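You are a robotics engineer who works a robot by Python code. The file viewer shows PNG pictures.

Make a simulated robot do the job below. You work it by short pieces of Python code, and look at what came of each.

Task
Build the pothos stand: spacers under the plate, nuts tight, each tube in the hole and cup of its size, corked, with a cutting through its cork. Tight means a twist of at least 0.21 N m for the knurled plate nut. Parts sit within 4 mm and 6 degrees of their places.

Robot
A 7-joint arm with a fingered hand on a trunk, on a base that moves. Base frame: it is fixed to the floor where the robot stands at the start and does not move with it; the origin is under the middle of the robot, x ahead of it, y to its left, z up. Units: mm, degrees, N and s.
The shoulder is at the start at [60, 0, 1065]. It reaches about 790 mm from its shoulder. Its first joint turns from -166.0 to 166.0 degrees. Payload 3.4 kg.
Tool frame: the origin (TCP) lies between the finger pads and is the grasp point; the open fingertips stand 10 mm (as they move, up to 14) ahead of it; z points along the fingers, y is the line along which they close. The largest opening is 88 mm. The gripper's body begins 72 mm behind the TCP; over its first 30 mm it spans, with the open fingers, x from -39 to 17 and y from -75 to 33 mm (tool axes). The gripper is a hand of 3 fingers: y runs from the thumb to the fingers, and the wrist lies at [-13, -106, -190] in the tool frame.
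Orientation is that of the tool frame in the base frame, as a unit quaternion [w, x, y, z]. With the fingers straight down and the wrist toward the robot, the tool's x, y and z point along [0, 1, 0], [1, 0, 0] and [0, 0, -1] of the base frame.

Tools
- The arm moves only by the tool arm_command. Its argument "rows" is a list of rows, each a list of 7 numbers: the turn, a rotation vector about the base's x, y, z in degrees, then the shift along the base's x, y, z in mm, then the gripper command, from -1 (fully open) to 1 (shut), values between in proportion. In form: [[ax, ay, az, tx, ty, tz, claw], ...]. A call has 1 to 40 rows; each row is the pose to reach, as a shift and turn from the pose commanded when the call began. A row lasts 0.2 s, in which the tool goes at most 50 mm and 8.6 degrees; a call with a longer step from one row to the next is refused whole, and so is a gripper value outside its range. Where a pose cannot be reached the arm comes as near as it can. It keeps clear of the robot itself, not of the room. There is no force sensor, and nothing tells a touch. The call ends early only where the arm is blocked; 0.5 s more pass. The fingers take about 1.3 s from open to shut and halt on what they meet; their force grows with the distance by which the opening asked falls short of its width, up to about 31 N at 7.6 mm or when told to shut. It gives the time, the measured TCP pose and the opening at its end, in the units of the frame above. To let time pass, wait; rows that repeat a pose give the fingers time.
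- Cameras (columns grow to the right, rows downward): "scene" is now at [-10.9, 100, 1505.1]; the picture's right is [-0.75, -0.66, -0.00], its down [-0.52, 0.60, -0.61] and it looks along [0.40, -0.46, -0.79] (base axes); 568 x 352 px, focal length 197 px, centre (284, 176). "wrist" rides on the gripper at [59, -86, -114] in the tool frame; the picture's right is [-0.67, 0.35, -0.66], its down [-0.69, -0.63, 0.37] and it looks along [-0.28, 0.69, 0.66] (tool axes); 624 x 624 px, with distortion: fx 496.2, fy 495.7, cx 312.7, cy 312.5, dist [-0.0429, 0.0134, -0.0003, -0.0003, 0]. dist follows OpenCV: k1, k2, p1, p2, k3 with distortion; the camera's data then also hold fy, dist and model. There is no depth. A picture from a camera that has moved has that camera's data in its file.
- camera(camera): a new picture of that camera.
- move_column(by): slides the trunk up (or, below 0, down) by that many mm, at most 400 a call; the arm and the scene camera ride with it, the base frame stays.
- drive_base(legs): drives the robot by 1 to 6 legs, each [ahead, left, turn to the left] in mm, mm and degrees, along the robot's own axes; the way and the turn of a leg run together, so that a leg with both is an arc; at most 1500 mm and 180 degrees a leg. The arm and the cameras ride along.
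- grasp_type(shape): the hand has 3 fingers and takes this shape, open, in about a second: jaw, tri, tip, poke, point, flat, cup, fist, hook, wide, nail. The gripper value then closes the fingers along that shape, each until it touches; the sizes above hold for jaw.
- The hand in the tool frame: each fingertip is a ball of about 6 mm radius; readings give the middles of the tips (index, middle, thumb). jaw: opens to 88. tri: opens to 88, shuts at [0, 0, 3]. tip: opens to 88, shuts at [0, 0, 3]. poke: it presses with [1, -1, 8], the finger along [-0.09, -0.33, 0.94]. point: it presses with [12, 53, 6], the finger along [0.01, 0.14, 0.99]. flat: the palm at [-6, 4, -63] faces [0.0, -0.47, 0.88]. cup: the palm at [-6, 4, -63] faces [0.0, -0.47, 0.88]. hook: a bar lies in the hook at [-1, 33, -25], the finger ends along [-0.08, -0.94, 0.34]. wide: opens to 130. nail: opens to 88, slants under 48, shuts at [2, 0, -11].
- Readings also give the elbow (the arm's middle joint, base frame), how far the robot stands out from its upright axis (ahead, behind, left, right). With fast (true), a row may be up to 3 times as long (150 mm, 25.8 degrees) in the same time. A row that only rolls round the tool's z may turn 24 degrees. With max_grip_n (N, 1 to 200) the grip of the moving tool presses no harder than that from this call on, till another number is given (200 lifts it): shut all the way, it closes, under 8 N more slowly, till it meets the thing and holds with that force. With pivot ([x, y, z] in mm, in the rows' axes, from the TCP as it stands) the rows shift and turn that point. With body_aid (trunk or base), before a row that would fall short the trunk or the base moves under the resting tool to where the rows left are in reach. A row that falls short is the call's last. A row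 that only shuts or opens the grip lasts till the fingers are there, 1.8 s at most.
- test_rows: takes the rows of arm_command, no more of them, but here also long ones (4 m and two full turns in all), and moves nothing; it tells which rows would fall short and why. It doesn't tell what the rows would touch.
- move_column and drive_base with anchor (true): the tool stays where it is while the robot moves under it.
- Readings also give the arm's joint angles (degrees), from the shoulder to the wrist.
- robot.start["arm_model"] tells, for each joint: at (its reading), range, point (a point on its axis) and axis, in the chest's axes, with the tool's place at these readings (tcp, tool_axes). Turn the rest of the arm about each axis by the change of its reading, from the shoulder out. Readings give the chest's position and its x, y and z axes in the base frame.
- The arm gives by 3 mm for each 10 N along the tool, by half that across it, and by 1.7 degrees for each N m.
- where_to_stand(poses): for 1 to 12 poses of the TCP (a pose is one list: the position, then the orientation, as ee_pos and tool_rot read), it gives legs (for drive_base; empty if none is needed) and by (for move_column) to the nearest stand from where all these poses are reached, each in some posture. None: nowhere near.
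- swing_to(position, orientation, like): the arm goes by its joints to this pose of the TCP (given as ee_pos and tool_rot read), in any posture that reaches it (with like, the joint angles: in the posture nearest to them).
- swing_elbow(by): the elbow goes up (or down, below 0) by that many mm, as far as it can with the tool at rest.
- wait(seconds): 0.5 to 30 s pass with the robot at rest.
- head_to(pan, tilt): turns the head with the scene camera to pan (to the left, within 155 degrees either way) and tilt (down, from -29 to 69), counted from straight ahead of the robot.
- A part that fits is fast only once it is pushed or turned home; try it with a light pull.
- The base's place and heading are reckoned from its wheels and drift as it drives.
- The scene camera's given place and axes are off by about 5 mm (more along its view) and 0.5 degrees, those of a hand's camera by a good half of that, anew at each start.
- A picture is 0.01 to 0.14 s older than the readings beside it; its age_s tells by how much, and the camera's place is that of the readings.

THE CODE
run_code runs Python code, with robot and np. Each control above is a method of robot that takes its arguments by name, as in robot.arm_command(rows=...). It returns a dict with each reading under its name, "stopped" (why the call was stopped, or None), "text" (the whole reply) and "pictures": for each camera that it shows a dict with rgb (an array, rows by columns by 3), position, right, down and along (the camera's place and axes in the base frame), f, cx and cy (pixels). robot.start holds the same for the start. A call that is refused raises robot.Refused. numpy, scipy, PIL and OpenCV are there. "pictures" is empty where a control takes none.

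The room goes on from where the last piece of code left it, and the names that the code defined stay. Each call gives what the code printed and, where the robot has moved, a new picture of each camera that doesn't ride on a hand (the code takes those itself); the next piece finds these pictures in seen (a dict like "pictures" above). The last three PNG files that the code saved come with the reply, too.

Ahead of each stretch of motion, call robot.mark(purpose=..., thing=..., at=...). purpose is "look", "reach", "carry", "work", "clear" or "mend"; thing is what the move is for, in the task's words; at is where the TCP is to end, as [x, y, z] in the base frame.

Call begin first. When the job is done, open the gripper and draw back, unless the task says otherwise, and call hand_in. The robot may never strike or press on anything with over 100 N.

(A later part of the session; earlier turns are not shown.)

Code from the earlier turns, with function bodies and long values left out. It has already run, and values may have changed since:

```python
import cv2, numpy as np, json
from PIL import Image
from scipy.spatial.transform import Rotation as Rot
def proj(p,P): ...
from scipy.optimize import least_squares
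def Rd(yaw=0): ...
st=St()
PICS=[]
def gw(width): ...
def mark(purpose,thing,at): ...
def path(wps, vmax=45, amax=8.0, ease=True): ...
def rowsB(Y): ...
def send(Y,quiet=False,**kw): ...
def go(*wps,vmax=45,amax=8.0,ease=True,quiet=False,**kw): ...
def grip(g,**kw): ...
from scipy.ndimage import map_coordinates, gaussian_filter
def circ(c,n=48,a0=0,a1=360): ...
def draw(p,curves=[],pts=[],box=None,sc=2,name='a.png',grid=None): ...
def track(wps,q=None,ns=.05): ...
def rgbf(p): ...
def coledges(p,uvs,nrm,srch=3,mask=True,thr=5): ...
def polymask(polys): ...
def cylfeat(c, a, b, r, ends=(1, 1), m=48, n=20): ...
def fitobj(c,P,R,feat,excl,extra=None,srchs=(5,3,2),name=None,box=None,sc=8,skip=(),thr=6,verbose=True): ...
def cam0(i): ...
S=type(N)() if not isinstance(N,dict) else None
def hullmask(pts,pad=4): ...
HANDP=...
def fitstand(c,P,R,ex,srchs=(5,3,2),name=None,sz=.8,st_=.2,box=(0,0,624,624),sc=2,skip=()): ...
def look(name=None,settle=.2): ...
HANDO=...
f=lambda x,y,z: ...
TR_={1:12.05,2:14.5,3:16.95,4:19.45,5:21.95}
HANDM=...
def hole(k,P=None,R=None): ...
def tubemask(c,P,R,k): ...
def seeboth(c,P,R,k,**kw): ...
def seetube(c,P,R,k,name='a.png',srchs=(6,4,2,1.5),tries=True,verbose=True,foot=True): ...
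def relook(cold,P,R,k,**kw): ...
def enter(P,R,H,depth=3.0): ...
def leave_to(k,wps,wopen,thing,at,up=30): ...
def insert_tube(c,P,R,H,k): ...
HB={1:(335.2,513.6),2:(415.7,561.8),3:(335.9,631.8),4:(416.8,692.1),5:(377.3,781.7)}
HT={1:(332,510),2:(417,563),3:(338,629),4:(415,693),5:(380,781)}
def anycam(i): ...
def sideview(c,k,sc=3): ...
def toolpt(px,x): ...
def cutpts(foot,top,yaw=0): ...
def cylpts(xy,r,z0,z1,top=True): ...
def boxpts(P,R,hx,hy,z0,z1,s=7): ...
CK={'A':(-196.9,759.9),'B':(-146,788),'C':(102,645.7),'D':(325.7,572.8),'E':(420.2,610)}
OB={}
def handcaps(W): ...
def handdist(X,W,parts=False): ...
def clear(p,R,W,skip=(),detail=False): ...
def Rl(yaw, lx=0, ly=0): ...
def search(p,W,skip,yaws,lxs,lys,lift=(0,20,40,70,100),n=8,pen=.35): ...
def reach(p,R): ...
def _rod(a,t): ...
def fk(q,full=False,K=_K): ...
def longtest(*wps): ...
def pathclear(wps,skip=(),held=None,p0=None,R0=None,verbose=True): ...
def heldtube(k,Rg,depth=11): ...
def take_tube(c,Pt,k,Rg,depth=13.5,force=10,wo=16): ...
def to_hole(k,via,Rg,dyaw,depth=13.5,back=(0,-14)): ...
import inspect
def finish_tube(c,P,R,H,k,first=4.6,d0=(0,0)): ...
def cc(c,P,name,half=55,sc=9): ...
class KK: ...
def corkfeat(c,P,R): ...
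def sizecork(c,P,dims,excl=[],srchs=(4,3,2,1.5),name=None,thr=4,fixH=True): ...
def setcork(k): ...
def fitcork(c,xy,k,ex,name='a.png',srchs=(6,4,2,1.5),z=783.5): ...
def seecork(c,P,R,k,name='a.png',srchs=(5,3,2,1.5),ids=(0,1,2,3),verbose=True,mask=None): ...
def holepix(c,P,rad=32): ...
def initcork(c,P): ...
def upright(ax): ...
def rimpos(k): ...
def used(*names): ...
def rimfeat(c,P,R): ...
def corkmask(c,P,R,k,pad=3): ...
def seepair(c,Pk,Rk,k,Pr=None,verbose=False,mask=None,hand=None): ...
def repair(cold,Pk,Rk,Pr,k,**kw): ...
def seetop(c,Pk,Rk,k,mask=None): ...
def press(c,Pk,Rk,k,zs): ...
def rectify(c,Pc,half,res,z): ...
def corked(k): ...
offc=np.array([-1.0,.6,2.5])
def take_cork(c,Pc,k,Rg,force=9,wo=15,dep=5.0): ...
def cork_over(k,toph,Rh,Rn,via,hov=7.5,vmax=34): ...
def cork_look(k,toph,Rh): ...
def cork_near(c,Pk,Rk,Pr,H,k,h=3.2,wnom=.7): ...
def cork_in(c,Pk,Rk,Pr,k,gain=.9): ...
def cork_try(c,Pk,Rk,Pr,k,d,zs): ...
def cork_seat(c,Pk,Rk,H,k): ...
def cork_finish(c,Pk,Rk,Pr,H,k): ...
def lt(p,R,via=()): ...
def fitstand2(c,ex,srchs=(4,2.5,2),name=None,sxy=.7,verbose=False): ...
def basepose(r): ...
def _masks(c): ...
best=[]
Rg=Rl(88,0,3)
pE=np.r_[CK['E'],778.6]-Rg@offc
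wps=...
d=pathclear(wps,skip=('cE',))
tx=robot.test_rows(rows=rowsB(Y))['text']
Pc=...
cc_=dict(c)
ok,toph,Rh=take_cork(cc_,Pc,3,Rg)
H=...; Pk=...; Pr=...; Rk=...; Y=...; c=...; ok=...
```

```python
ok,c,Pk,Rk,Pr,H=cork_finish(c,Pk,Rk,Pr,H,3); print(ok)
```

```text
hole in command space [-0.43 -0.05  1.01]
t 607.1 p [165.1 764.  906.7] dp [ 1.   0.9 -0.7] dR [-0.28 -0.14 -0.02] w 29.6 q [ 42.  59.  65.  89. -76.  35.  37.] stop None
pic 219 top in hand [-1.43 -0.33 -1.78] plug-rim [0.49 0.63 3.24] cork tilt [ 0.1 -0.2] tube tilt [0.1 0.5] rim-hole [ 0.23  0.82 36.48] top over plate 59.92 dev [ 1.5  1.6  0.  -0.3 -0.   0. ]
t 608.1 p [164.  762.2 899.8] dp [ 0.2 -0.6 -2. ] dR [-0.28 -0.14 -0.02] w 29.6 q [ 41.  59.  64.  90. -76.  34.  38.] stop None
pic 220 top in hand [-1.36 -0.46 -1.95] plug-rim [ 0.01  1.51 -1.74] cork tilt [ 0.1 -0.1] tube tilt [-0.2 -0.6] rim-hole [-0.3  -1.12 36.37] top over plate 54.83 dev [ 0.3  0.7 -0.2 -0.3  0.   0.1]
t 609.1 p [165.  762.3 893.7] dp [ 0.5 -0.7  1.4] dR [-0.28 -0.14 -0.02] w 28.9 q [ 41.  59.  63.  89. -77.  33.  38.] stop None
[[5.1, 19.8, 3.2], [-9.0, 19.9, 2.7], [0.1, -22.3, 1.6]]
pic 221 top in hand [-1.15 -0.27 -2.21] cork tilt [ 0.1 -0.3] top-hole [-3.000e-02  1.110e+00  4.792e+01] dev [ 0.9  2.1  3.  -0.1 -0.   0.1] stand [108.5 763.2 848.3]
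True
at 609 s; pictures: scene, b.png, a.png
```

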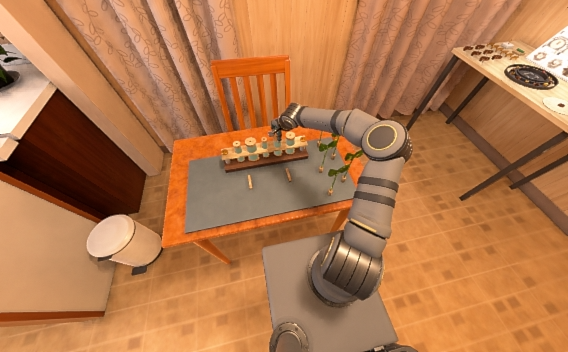

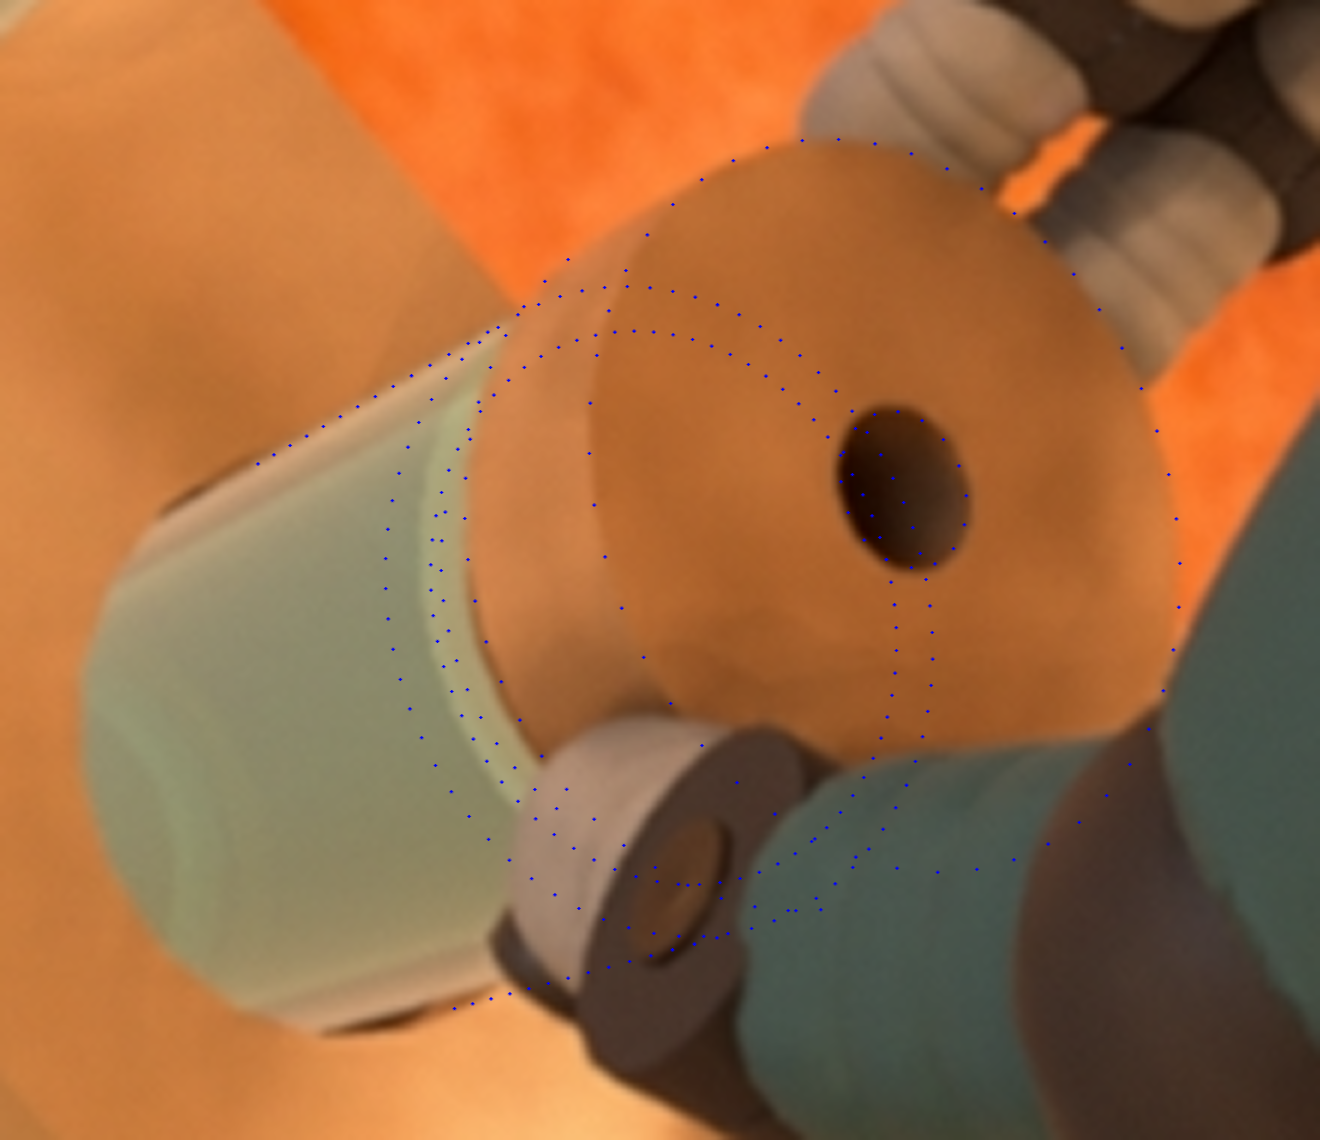

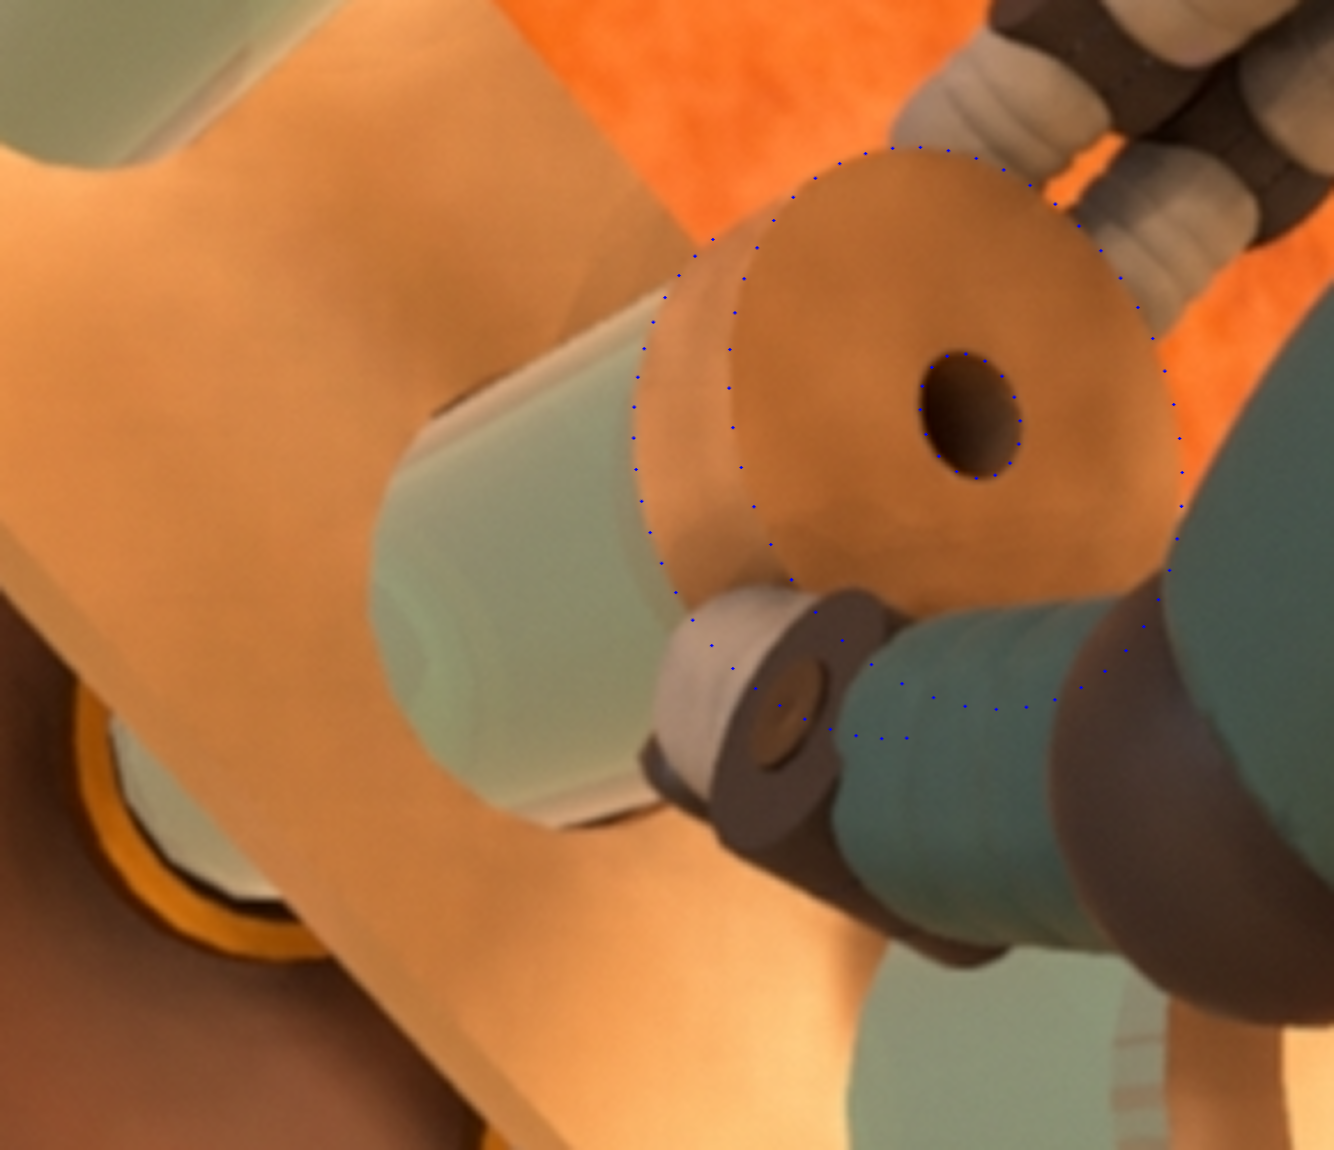

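```python
corked(3)
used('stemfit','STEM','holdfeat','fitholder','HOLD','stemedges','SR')
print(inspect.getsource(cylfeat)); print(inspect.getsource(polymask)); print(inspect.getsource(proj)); print(HANDO,HANDP)
# which pictures show the stems / leaves
for k in range(1,6):
    out=[]
    for i in list(range(0,10))+list(range(140,len(PICS))):
        ci=cam0(i); P=np.array([[*HT[k],930],[*HT[k],870],[*HB[k],792]]); d=P-ci['position']
        if (d@ci['along']).min()<40: continue
        q=proj(ci,P); M=polymask([HANDM]); ang=np.degrees(np.arccos(d@ci['along']/np.linalg.norm(d,axis=1)))
        v=[int(a<43 and 5<x<618 and 5<y<618 and M[int(y),int(x)]==0) for (x,y),a in zip(q,ang)]
        if sum(v)>=2 or v[0]: out.append((i,''.join(map(str,v)),int(np.linalg.norm(d[1])),int(np.degrees(np.arctan2(d[1,1],d[1,0])))))
    print(k,out)
```

```text
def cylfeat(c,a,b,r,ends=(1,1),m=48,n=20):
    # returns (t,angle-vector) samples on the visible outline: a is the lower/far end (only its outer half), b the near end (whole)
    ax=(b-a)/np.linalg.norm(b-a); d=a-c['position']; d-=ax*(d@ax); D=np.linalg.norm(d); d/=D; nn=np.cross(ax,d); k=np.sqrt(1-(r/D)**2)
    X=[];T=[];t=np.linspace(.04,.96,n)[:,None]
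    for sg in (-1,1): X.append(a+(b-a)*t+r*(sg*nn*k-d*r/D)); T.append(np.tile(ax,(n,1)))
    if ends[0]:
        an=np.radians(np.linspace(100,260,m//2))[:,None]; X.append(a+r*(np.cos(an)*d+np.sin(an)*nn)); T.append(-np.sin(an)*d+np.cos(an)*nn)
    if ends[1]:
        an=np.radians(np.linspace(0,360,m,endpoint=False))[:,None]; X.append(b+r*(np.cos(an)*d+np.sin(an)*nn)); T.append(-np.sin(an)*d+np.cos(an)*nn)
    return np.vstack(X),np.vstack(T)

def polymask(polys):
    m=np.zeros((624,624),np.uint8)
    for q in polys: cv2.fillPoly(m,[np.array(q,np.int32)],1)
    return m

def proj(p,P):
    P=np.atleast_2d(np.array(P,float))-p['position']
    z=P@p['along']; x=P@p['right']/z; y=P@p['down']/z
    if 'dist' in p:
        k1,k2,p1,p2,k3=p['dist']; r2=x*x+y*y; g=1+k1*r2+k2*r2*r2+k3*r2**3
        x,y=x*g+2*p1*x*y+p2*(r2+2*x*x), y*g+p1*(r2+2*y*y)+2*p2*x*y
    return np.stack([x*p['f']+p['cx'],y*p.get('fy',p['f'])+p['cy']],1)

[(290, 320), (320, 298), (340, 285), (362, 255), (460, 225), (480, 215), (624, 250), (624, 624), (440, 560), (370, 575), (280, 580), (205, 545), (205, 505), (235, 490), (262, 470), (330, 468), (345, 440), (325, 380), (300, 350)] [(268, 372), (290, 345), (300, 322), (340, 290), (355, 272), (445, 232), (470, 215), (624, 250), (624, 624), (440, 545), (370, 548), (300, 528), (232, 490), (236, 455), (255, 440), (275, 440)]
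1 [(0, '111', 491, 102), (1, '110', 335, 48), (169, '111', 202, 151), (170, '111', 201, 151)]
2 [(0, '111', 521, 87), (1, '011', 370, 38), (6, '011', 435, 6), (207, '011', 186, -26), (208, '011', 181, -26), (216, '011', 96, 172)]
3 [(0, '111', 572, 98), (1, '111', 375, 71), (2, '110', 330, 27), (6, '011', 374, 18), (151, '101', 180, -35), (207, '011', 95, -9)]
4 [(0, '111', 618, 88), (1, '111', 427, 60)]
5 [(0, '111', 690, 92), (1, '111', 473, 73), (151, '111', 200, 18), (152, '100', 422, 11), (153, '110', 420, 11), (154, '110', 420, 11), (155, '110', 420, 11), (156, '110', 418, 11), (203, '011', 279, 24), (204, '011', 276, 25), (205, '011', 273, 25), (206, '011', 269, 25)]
at 609 s; pictures: none, as the robot has not moved
```

```python
ims=[]
for i in (1,169,151,2):
    ci=cam0(i); ims.append(draw(ci,[OB['cut%d'%k][::3,:3] for k in range(1,6)],sc=1.2,name=None)[:748,:748])
Image.fromarray(np.vstack([np.hstack(ims[:2]),np.hstack(ims[2:])])).save('a.png')
class HD: r=10.; h=28.5; ro=4.0
def holdfeat(c,P,R):
    o=(c['position']-P)@R; d=-o[:2]; D=np.linalg.norm(d); d=np.r_[d/D,0]; nn=np.cross([0,0,1],d); X=[];T=[];id_=[]
    def arc(rr,z,a,i):
        a=np.radians(a)[:,None]; X.extend([0,0,z]+rr*(np.cos(a)*d+np.sin(a)*nn)); T.extend(-np.sin(a)*d+np.cos(a)*nn); id_.extend([i]*len(a))
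    arc(HD.r,0,np.linspace(32,328,36),0); arc(HD.r,-HD.h,np.linspace(110,250,16),2); arc(HD.ro,0,np.linspace(100,260,10),1)
    k=np.sqrt(1-(HD.r/D)**2); zs=np.linspace(-3,-HD.h+2,10)
    for sg in (-1,1): X.extend(zs[:,None]*[0,0,1.]+HD.r*(sg*nn*k-d*HD.r/D)); T.extend([[0,0,1.]]*len(zs)); id_.extend([3]*len(zs))
    return np.array(X),np.array(T,float),np.array(id_)
def sizeholder(c,xy,ex=[],name=None):
    x=np.r_[xy,791.8,10.,4.0]; M=polymask(ex)
    def F(x): HD.r,HD.h,HD.ro=x[3],x[2]-763.3,x[4]; return holdfeat(c,x[:3],np.eye(3))
    for s_ in (6,4,2,1.5):
        X,T,id_=F(x); q=proj(c,x[:3]+X); t=proj(c,x[:3]+X+.1*T)-q; t/=np.linalg.norm(t,axis=1)[:,None]; Nn=np.c_[t[:,1],-t[:,0]]
        E,ok,bb=coledges(c,q,Nn,s_,mask=False,thr=4); Ei=np.clip(E.round().astype(int),0,623); ok&=M[Ei[:,1],Ei[:,0]]==0
        ee=lambda x:((proj(c,x[:3]+F(x)[0])-E)*Nn).sum(1)[ok]
        x=least_squares(lambda x:np.r_[np.sign(ee(x))*np.sqrt(2*(np.sqrt(1+(ee(x)/.3)**2)-1))*.6,(x[2:]-[791.8,10,4])/2],x,method='lm').x
    print(x.round(2),ok.sum(),np.median(np.abs(ee(x))).round(2))
    if name: a,b=proj(c,x[:3]-[0,0,14])[0]; draw(c,[x[:3]+F(x)[0]],[E[ok]],box=(a-65,b-65,a+65,b+65),sc=7,name=name)
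    return x
for i,k in ((168,1),(216,1),(216,2),(207,3),(207,4),(151,5),(203,5),(168,4)):
    print(i,k,end=' '); sizeholder(cam0(i),HB[k],[HANDM],name={(216,2):'b.png',(207,3):'w.png'}.get((i,k)))
```

```text
168 1 [335.8  511.   792.99   8.81   3.2 ] 80 0.14
216 1 [336.45 512.38 793.01   8.91   3.33] 82 0.18
216 2 [416.57 561.46 792.86   8.96   3.43] 80 0.1
207 3 [336.83 633.13 792.88   8.99   3.49] 79 0.1
207 4 [416.98 692.04 793.11   8.91   3.37] 71 0.14
151 5 [376.47 781.96 793.92   8.81   3.33] 59 0.12
203 5 [377.25 781.56 793.09   8.94   3.22] 65 0.08
168 4 [416.82 689.28 792.92   9.38   3.5 ] 38 0.08
at 609 s; pictures: a.png, b.png, w.png
```

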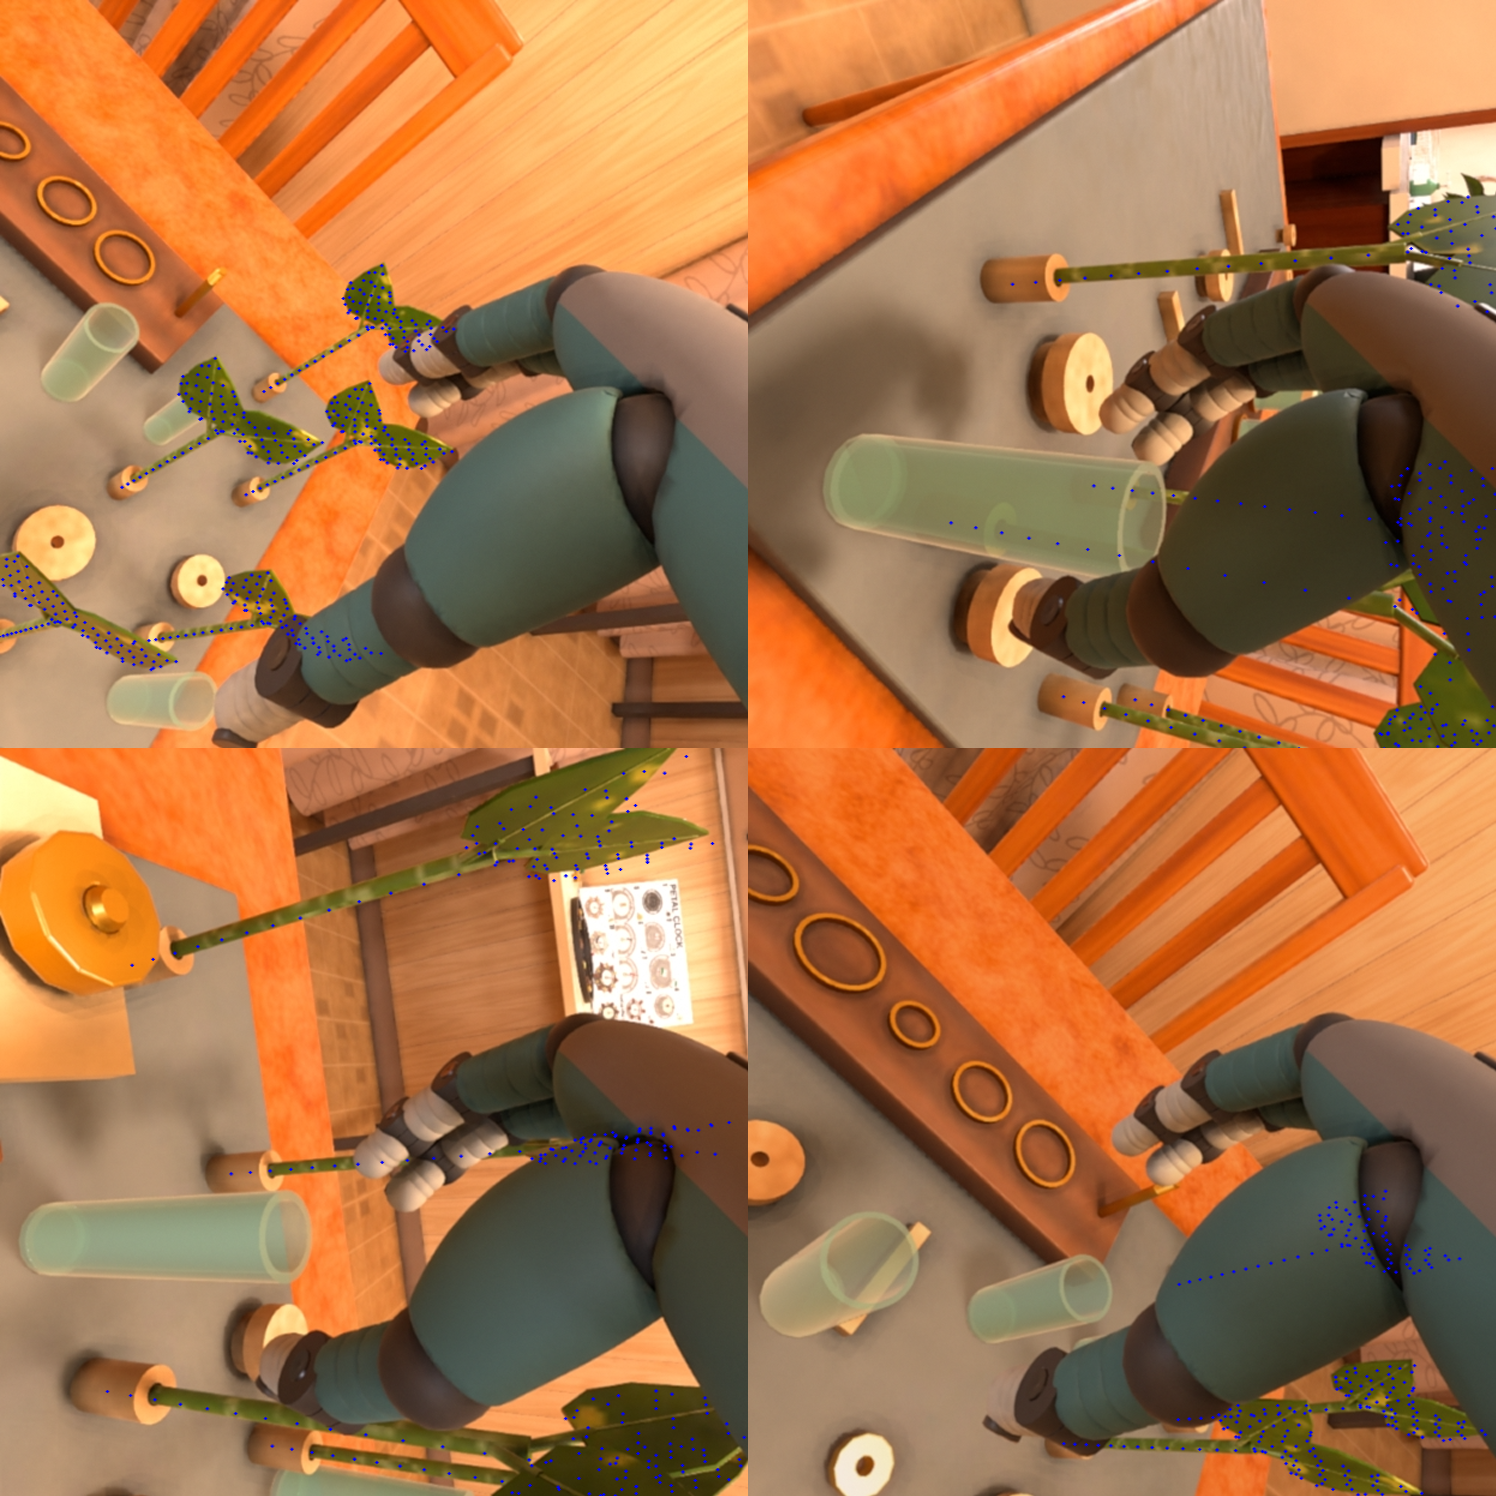

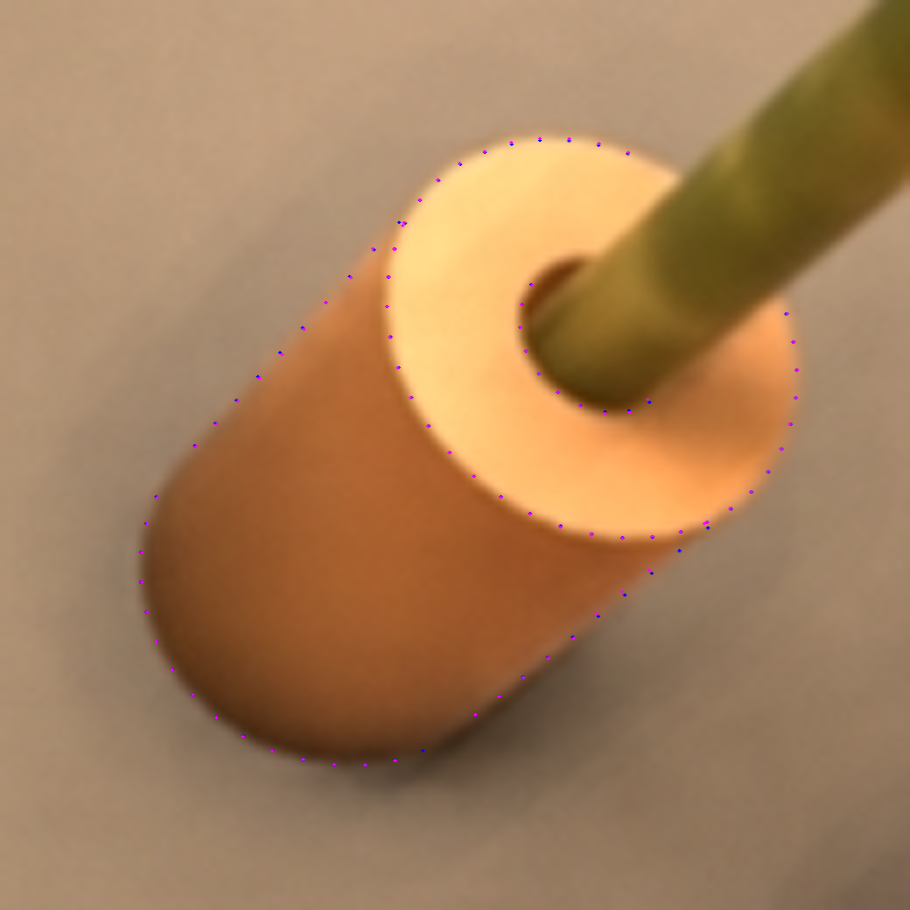

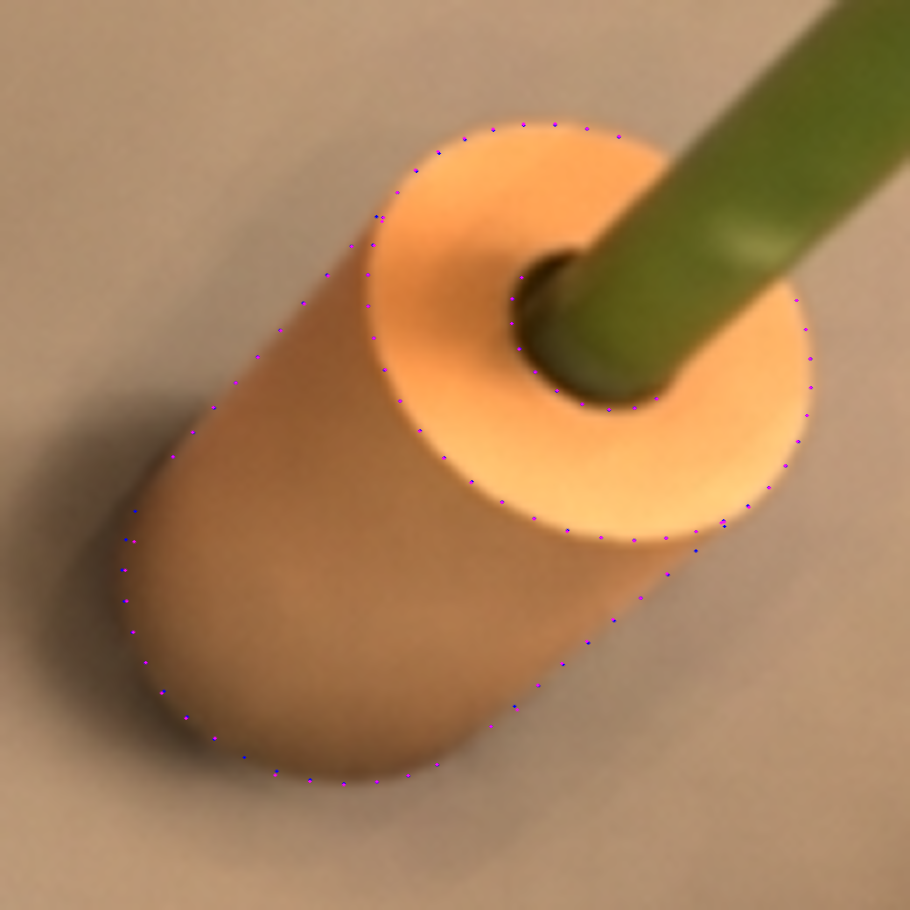

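```python
SR=3.0
def fitholder(c,xy,ex=[],name=None,srchs=(6,4,2,1.5)):
    HD.r,HD.h,HD.ro=8.95,29.7,3.4
    return fitobj(c,np.r_[xy,793.],np.eye(3),holdfeat,ex,extra=lambda P_,R_:np.r_[np.degrees(R_[:2,2])/.15,(P_[2]-793)/.5,Rot.from_matrix(R_).as_rotvec()[2]*100],srchs=srchs,name=name,thr=4,verbose=False)[0]
def sil(c,X,ax,sg,r=None):
    r=SR if r is None else r
    d=X-c['position']; d=d-np.outer(d@ax,ax); D=np.linalg.norm(d,axis=1)[:,None]; d=d/D; nn=np.cross(ax,d)
    return X+r*(sg*nn*np.sqrt(1-(r/D)**2)-d*r/D)
def stemedges(c,a,b,ex=[],n=40,wide=14,ret=False):
    a=np.array(a,float); b=np.array(b,float); ax=(b-a)/np.linalg.norm(b-a); X=np.linspace(a,b,n); M=polymask(ex)
    z=(X-c['position'])@c['along']; X=X[z>30]; q=proj(c,X); ok=(q.min(1)>6)&(q.max(1)<617); X,q=X[ok],q[ok]
    if len(X)<4: return None
    t=proj(c,X+.1*ax)-q; t/=np.linalg.norm(t,axis=1)[:,None]; Nn=np.c_[t[:,1],-t[:,0]]
    e=[((proj(c,sil(c,X,ax,sg))-q)*Nn).sum(1) for sg in (-1,1)]; hw=np.abs(e[1]-e[0])/2; sgn=np.sign((e[1]-e[0]).mean())
    I=rgbf(PICS[c['i']]); G=(I[...,1]-.72*I[...,0]-.45*I[...,2]+0)/(I.sum(-1)+40)
    qi=q.round().astype(int); vis=M[qi[:,1],qi[:,0]]==0
    if vis.sum()<4: return None
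    offs=np.arange(-wide,wide+.1,.5)
    def samp(o): P=q[:,None,:]+o[...,None]*Nn[:,None,:]; return map_coordinates(G,[P[...,1],P[...,0]],order=1,mode='nearest')
    sc=sum(samp(offs[None]+f*hw[:,None]) for f in (-.7,-.25,.25,.7))/4-sum(samp(offs[None]+f*(hw[:,None]+2)) for f in (-1,1))/2
    s_=np.linspace(0,1,len(X)); s_=(s_-s_[vis].min())/(s_[vis].max()-s_[vis].min()); best=(-1e9,0,0)
    for o0 in offs[::2]:
        for o1 in offs[::2]:
            j=np.clip(np.round((o0+(o1-o0)*s_+wide)*2).astype(int),0,len(offs)-1); v=sc[np.arange(len(X)),j][vis].sum()
            if v>best[0]: best=(v,o0,o1)
    o=best[1]+(best[2]-best[1])*s_; out=[]
    for sg,ee in zip((-1,1),e):
        E,ok,bb=coledges(c,q+(o+ee)[:,None]*Nn,Nn,2.5,mask=False,thr=8); Ei=np.clip(E.round().astype(int),0,623); ok&=(M[Ei[:,1],Ei[:,0]]==0)&vis
        out.append((sg,X[ok],E[ok],Nn[ok]))
    return out
def stemres(c,obs,a,ax,r=None):
    out=[]
    for sg,X,E,Nn in obs:
        if len(X)==0: continue
        # nearest points on the new line, seen along the same rays
        t=(X-a)@ax; Xn=a+t[:,None]*ax; Q=proj(c,sil(c,Xn,ax,sg,r)); T=proj(c,sil(c,Xn+.1*ax,ax,sg,r))-Q; T/=np.linalg.norm(T,axis=1)[:,None]
        out.append(((Q-E)*np.c_[T[:,1],-T[:,0]]).sum(1))
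    return np.concatenate(out)
rob=lambda e,s=.3:np.sign(e)*np.sqrt(2*(np.sqrt(1+(e/s)**2)-1))
HOLD={1:(336.2,512.0),2:(416.4,561.5),3:(336.6,632.8),4:(416.9,691.8),5:(377.0,781.7)}; SOBS={k:[] for k in HOLD}
def addview(k,c,ex,zt=895,name=None):
    P=fitholder(c,HOLD[k],ex); lean=STEM[k][2:4] if k in STEM else (np.array(HT[k])-HB[k])/147
    obs=stemedges(c,P+[0,0,6],P+np.r_[lean,1]*(zt-793),ex)
    if obs is not None: SOBS[k].append((c,P,obs))
    if name: draw(c,[P+holdfeat(c,P,np.eye(3))[0]],[o[2] for o in obs],name=name)
    return P
STEM={}
def solvestem(k):
    def res(x):
        ax=np.r_[x[2:4],1]; ax/=np.linalg.norm(ax)
        return np.concatenate([rob(stemres(c,obs,P+[x[0],x[1],0],ax,x[4]))*.25 for c,P,obs in SOBS[k]]+[x[:2]/.4,x[2:4]/.03,[(x[4]-3)/.2]])
    so=least_squares(res,np.array([0,0,0,0,3.]),method='lm'); x=so.x; STEM[k]=x; sd=np.sqrt(np.diag(np.linalg.inv(so.jac.T@so.jac))); ax=np.r_[x[2:4],1]; ax/=np.linalg.norm(ax)
    print(k,'off',x[:2].round(2),'lean deg',np.degrees(x[2:4]).round(2),'sd',np.degrees(sd[2:4]).round(2),'r',x[4].round(2),[(c['i'],sum(len(o[1]) for o in obs),np.median(np.abs(stemres(c,obs,P+[x[0],x[1],0],ax,x[4]))).round(2)) for c,P,obs in SOBS[k]])
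for k,pics in {1:(168,169,216),2:(207,216),3:(207,151),4:(207,168,216),5:(151,203)}.items():
    for i in pics: addview(k,cam0(i),[HANDM],name={(2,216):'a.png',(4,168):'b.png'}.get((k,i)))
    solvestem(k)
```

```text
1 off [-0.32 -0.42] lean deg [-1.09 -0.69] sd [0.5  0.28] r 2.81 [(168, 55, np.float64(0.18)), (169, 70, np.float64(0.17)), (216, 26, np.float64(0.07))]
2 off [0.31 0.5 ] lean deg [0.75 0.7 ] sd [0.28 0.08] r 2.86 [(207, 77, np.float64(0.11)), (216, 79, np.float64(0.11))]
3 off [ 0.31 -0.41] lean deg [ 1.28 -0.9 ] sd [0.36 0.09] r 2.88 [(207, 75, np.float64(0.12)), (151, 24, np.float64(0.18))]
4 off [-0.15 -0.05] lean deg [-0.85 -0.29] sd [0.67 1.64] r 2.98 [(168, 28, np.float64(0.19))]
5 off [-0.06  0.25] lean deg [-0.43  0.25] sd [0.79 0.33] r 2.8 [(151, 80, np.float64(0.19)), (203, 80, np.float64(0.12))]
at 609 s; pictures: a.png, b.png
```

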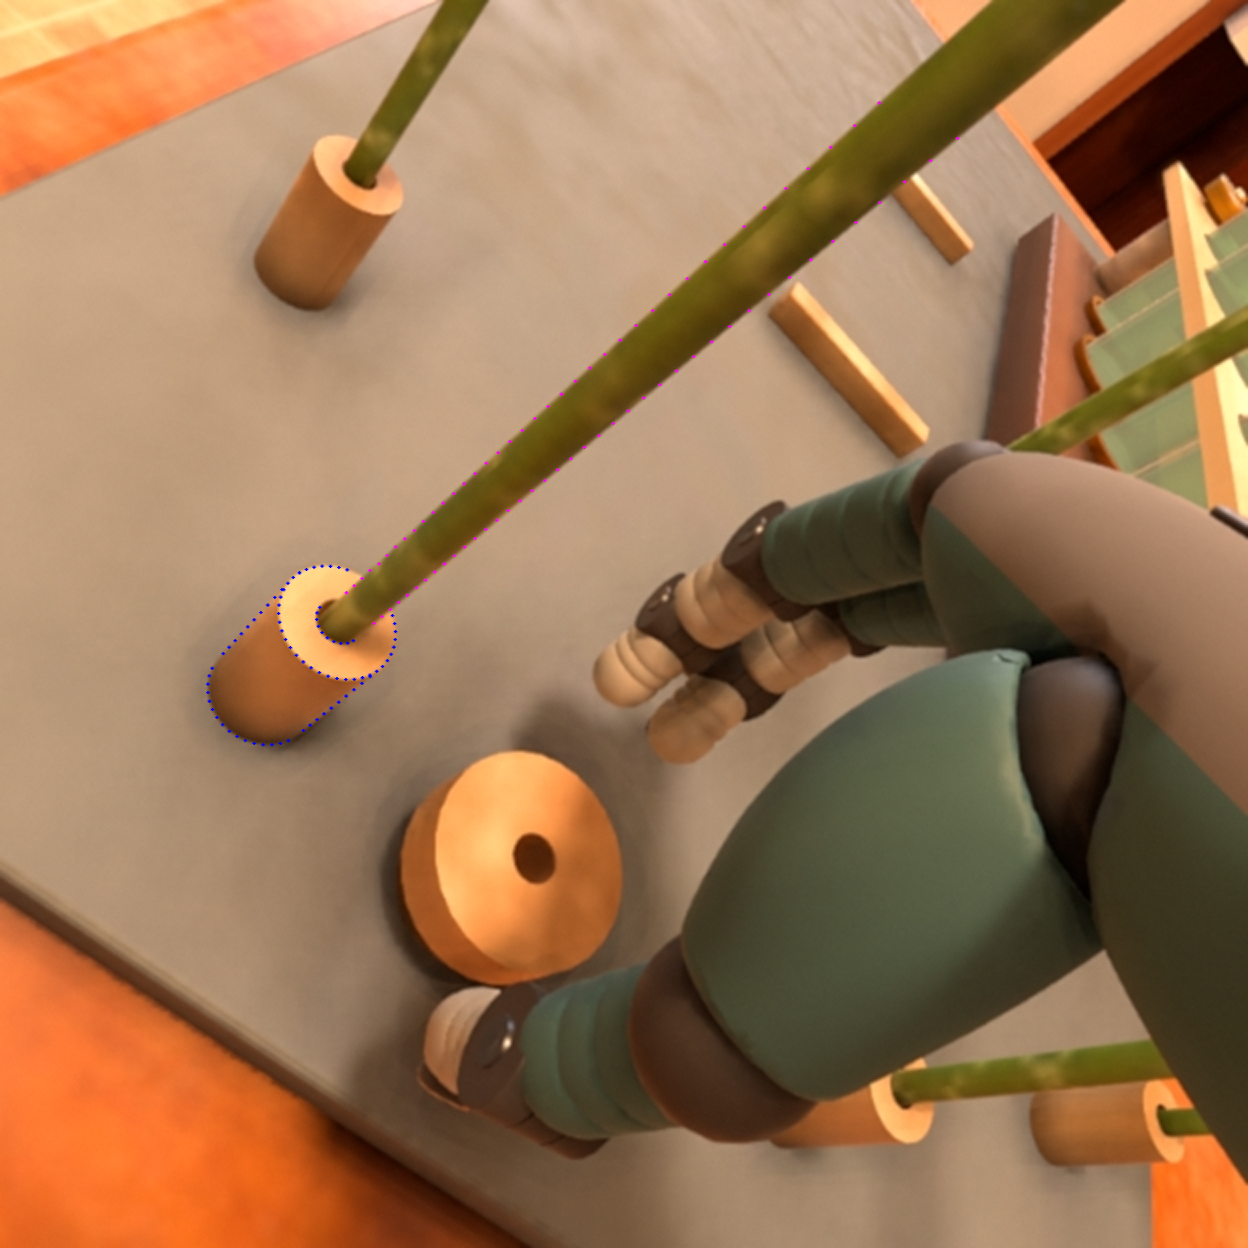

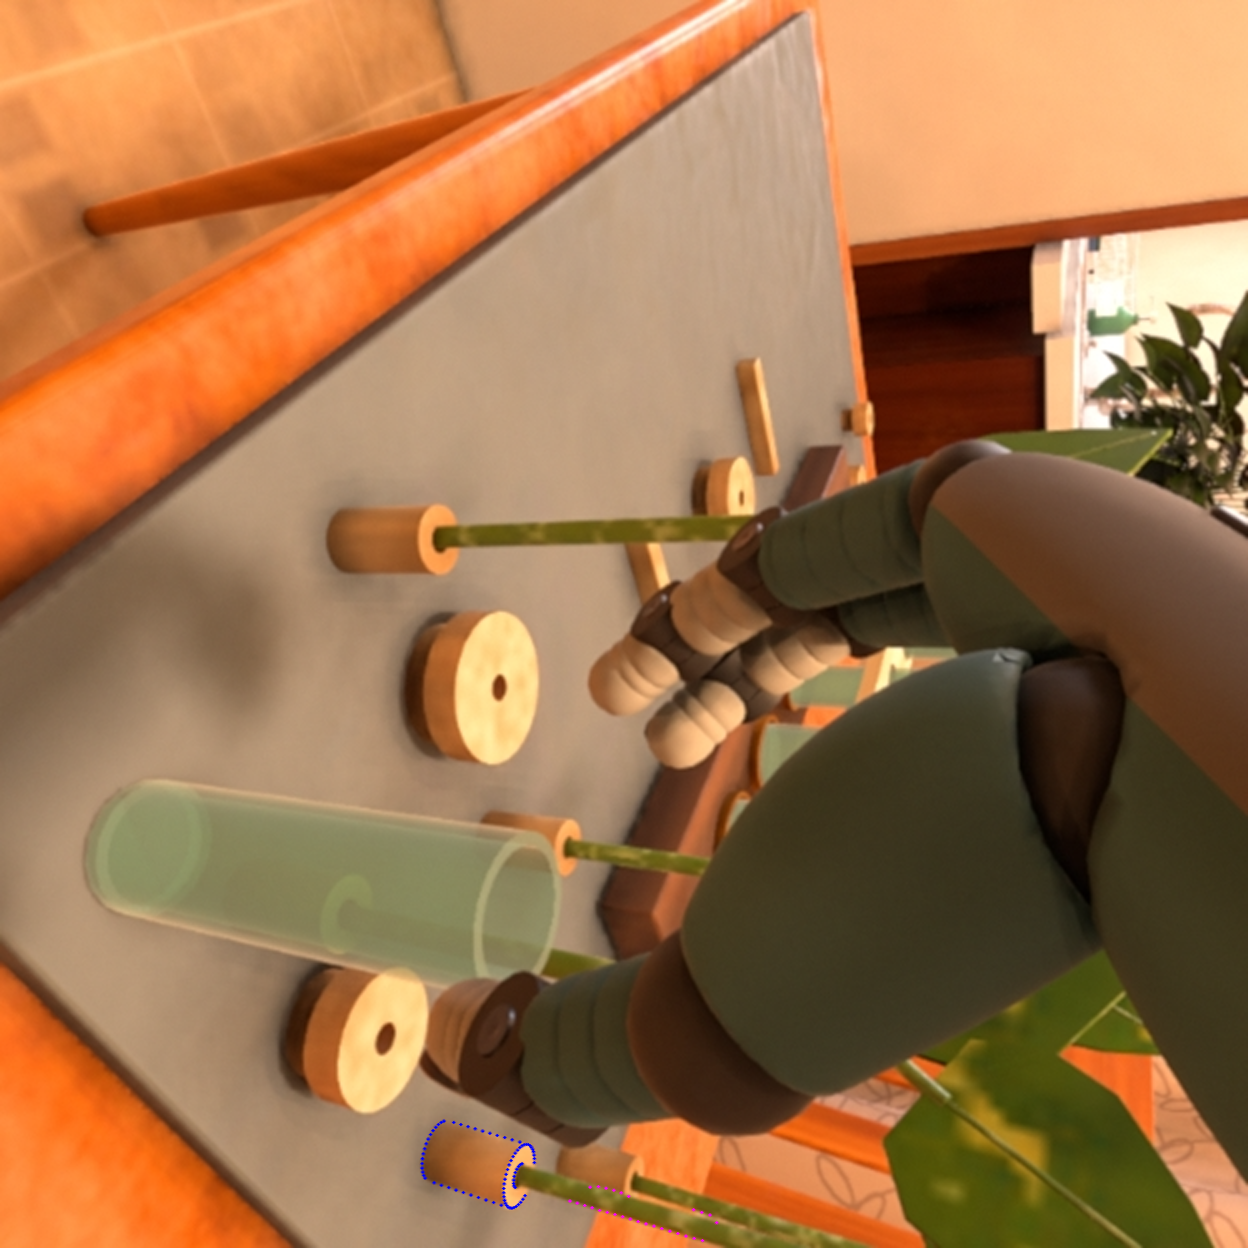

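```python
SR=2.85
def stempt(k,z,P=None):
    P=np.r_[HOLD[k],793.] if P is None else P; x=STEM[k]; return P+[x[0],x[1],0]+np.r_[x[2:4],1]*(z-793)
for k in range(1,6): OB['cut%d'%k]=cutpts(stempt(k,765),stempt(k,912))
mark('clear','cork of tube 3',st.p+[0,0,36]); grip(gw(48)); go((st.p+[0,-4,36],st.R),vmax=22)
r=robot.grasp_type(shape='tip'); st.r=r; st.g=-1.; print(r['text'])
Rg=Rl(90,0,-38); offs_=np.array([0,0,3.]); ZG=875.8
p1=stempt(1,ZG)-Rg@offs_
wps=[((185,670,950),Rl(22,0,-6),gw(70)),((225,540,925),Rl(58,0,-22),gw(45)),((290,465,890),Rl(85,0,-36),gw(30)),(p1+[0,-32,4],Rg,gw(26))]
d=pathclear(wps); print(track(wps)[::2].round(0)); Y=path(wps,vmax=36); tx=robot.test_rows(rows=rowsB(Y))['text']; print(len(Y),tx[:300])
print(clear(p1,Rg,26,(),True),clear(p1,Rg,26,('cut1',),True))
```

```text
t 610.5 p [164.2 762.4 891.2] dp [-0.3 -0.6 -1.1] dR [-0.28 -0.14 -0.02] w 46.0 q [ 41.  59.  63.  89. -78.  33.  38.] stop None
t 611.6 p [167.4 759.1 927. ] dp [ 2.8  0.1 -1.3] dR [-0.28 -0.14 -0.02] w 46.5 q [ 43.  56.  67.  90. -72.  36.  35.] stop None
clock: 612.5
ee_pos: [636.7, -446.0, 927.1]
tool_rot: [-0.013, 0.78, 0.625, 0.024]
grip_width: 81.2
shape: tip
fingertips: [[0.2, 48.8, 2.0], [-7.4, -2.9, -35.9], [0.7, -49.6, 1.5]]
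joint angles: [43.2, 56.0, 66.6, 89.9, -72.5, 36.1, 35.0]
elbow: [228.0, -467.0, 1201.0]
trunk travel left (down, up): [-538.0, 52.0]
robot x, y, heading: [55.5, -247.1, -23.2]
stands out: [668.0, 270.0, 267.0, 267.0]
chest position: [53.9, -250.3, 1063.5]
chest axes: [[0.917, -0.399, 0.0], [0.399, 0.917, -0.0003], [0.0001, 0.0003, 1.0]]
head pan, tilt: [-12.0, 55.9]
hand (21.4, 'cut1', 'mtip', [334.0, 477.0, 882.0]) | held None
[[  48.   52.   68.   96.  -72.   35.   34.    0.]
 [  67.   42.   80.  116.  -70.   30.   24.    0.]
 [  85.   43.   91.  130.  -71.   26.    9.    0.]
 [  99.   52.   97.  140.  -73.   26.  -11.    0.]
 [ 113.   68.   97.  147.  -70.   31.  -40.   14.]
 [ 130.   85.   91.  147.  -64.   43.  -78.   56.]
 [ 133.   93.   86.  138.  -54.   57. -110.    0.]]
14 would fall short: row 9, 10, 11, 12 (row 9: joint 4 at its end (1 is at the shoulder); short by 10.0 mm and 3.0 degrees; another posture of the arm reaches the last pose; with body_aid the robot looks for a place from which the rows are in reach)
fingertips at the last pose, as now bent (base frame)
(3.5, 'cut1', 'mprox') (60.7, 'cut2', 'tmid')
at 613 s; pictures: scene
```

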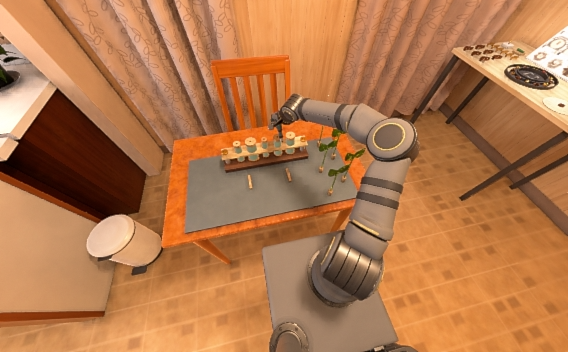

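```python
_handcaps_jaw=handcaps
def handcaps(W):
    C=_handcaps_jaw(W); out=[]
    for j,(a,b,r) in enumerate(C):
        a=a.copy(); b=b.copy()
        if j==0: a[0]=0; b[0]=1
        if j==1: a[0]=1; b[0]=3
        if j==2: a[0]=3
        if j==3: a,b=np.array([-7.4,-3,-36.]),np.array([-8,6,-25.])
        if j==4: a,b=np.array([-8,6,-25.]),np.array([-9,26,-24.])
        if j==5: a=np.array([-9,26,-24.])
        out.append((a,b,r))
    return out
for wps in ([((205,690,975),Rl(32,0,-8),gw(70)),((265,570,995),Rl(66,0,-22),gw(45)),((318,478,965),Rl(88,0,-35),gw(30)),(p1+[0,-45,35],Rg),(p1+[0,-32,4],Rg,gw(26))],
            [((200,690,950),Rl(32,0,-8),gw(70)),((245,570,950),Rl(68,0,-20),gw(45)),((285,480,915),Rl(90,0,-33),gw(30)),(p1+[-12,-45,14],Rg),(p1+[0,-32,4],Rg,gw(26))]):
    d=pathclear(wps); pathclear(wps[:3]); print(track(wps)[:,3].round(0)); Y=path(wps,vmax=36); tx=robot.test_rows(rows=rowsB(Y))['text']; print(len(Y),tx[:100])
```

```text
hand (16.5, 'cut1', 'itip', [306.0, 494.0, 977.0]) | held None
hand (13.7, 'cut1', 'itip', [310.0, 492.0, 973.0]) | held None
[ 93.  97. 102. 107. 112. 116. 121. 125. 129. 132. 134. 136. 137. 136.
 135.]
15 every row is in reach
fingertips at the last pose, as now bent (base frame): [[331.0, -448.0, 880.0]
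hand (-5.6, 'cut1', 'tmid', [264.0, 517.0, 937.0]) | held None
hand (-7.8, 'cut1', 'tmid', [265.0, 524.0, 939.0]) | held None
[ 93.  98. 104. 109. 115. 120. 124. 128. 132. 136. 139. 141. 137. 135.]
15 every row is in reach
fingertips at the last pose, as now bent (base frame): [[331.0, -448.0, 880.0]
at 615 s; pictures: scene
```

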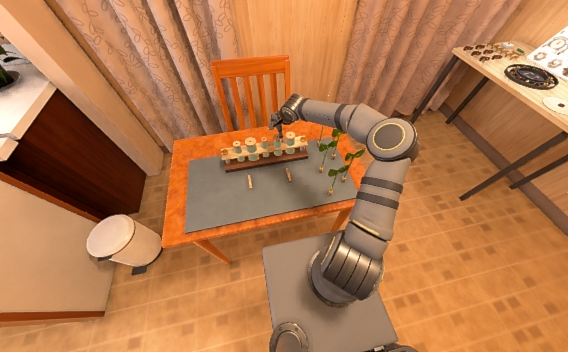

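```python
wps=[((205,690,978),Rl(32,0,-8),gw(70)),((265,570,1005),Rl(66,0,-22),gw(45)),((318,474,978),Rl(88,0,-35),gw(30)),(p1+[0,-46,38],Rg),(p1+[0,-32,4],Rg,gw(26))]
d=pathclear(wps); Y=path(wps,vmax=36); tx=robot.test_rows(rows=rowsB(Y))['text']; print(len(Y),tx[:100])
if d>18 and tx.startswith('every'):
    mark('reach','cutting 1',p1); r=send(Y); print(r['fingertips'])
    c=look('w.png')
```

```text
hand (26.7, 'cut1', 'itip', [308.0, 488.0, 988.0]) | held None
16 every row is in reach
fingertips at the last pose, as now bent (base frame): [[331.0, -448.0, 880.0]
t 621.0 p [335.6 475.5 880.9] dp [ 1.3 -1.2 -1.3] dR [ 0.28 -0.23 -0.33] w 26.7 q [ 132.  102.   87.  136.  -60.   63. -108.] stop None
[[-0.3, 18.5, 3.2], [-7.0, -3.2, -40.2], [-0.8, -20.1, 1.8]]
at 621 s; pictures: scene, w.png
```

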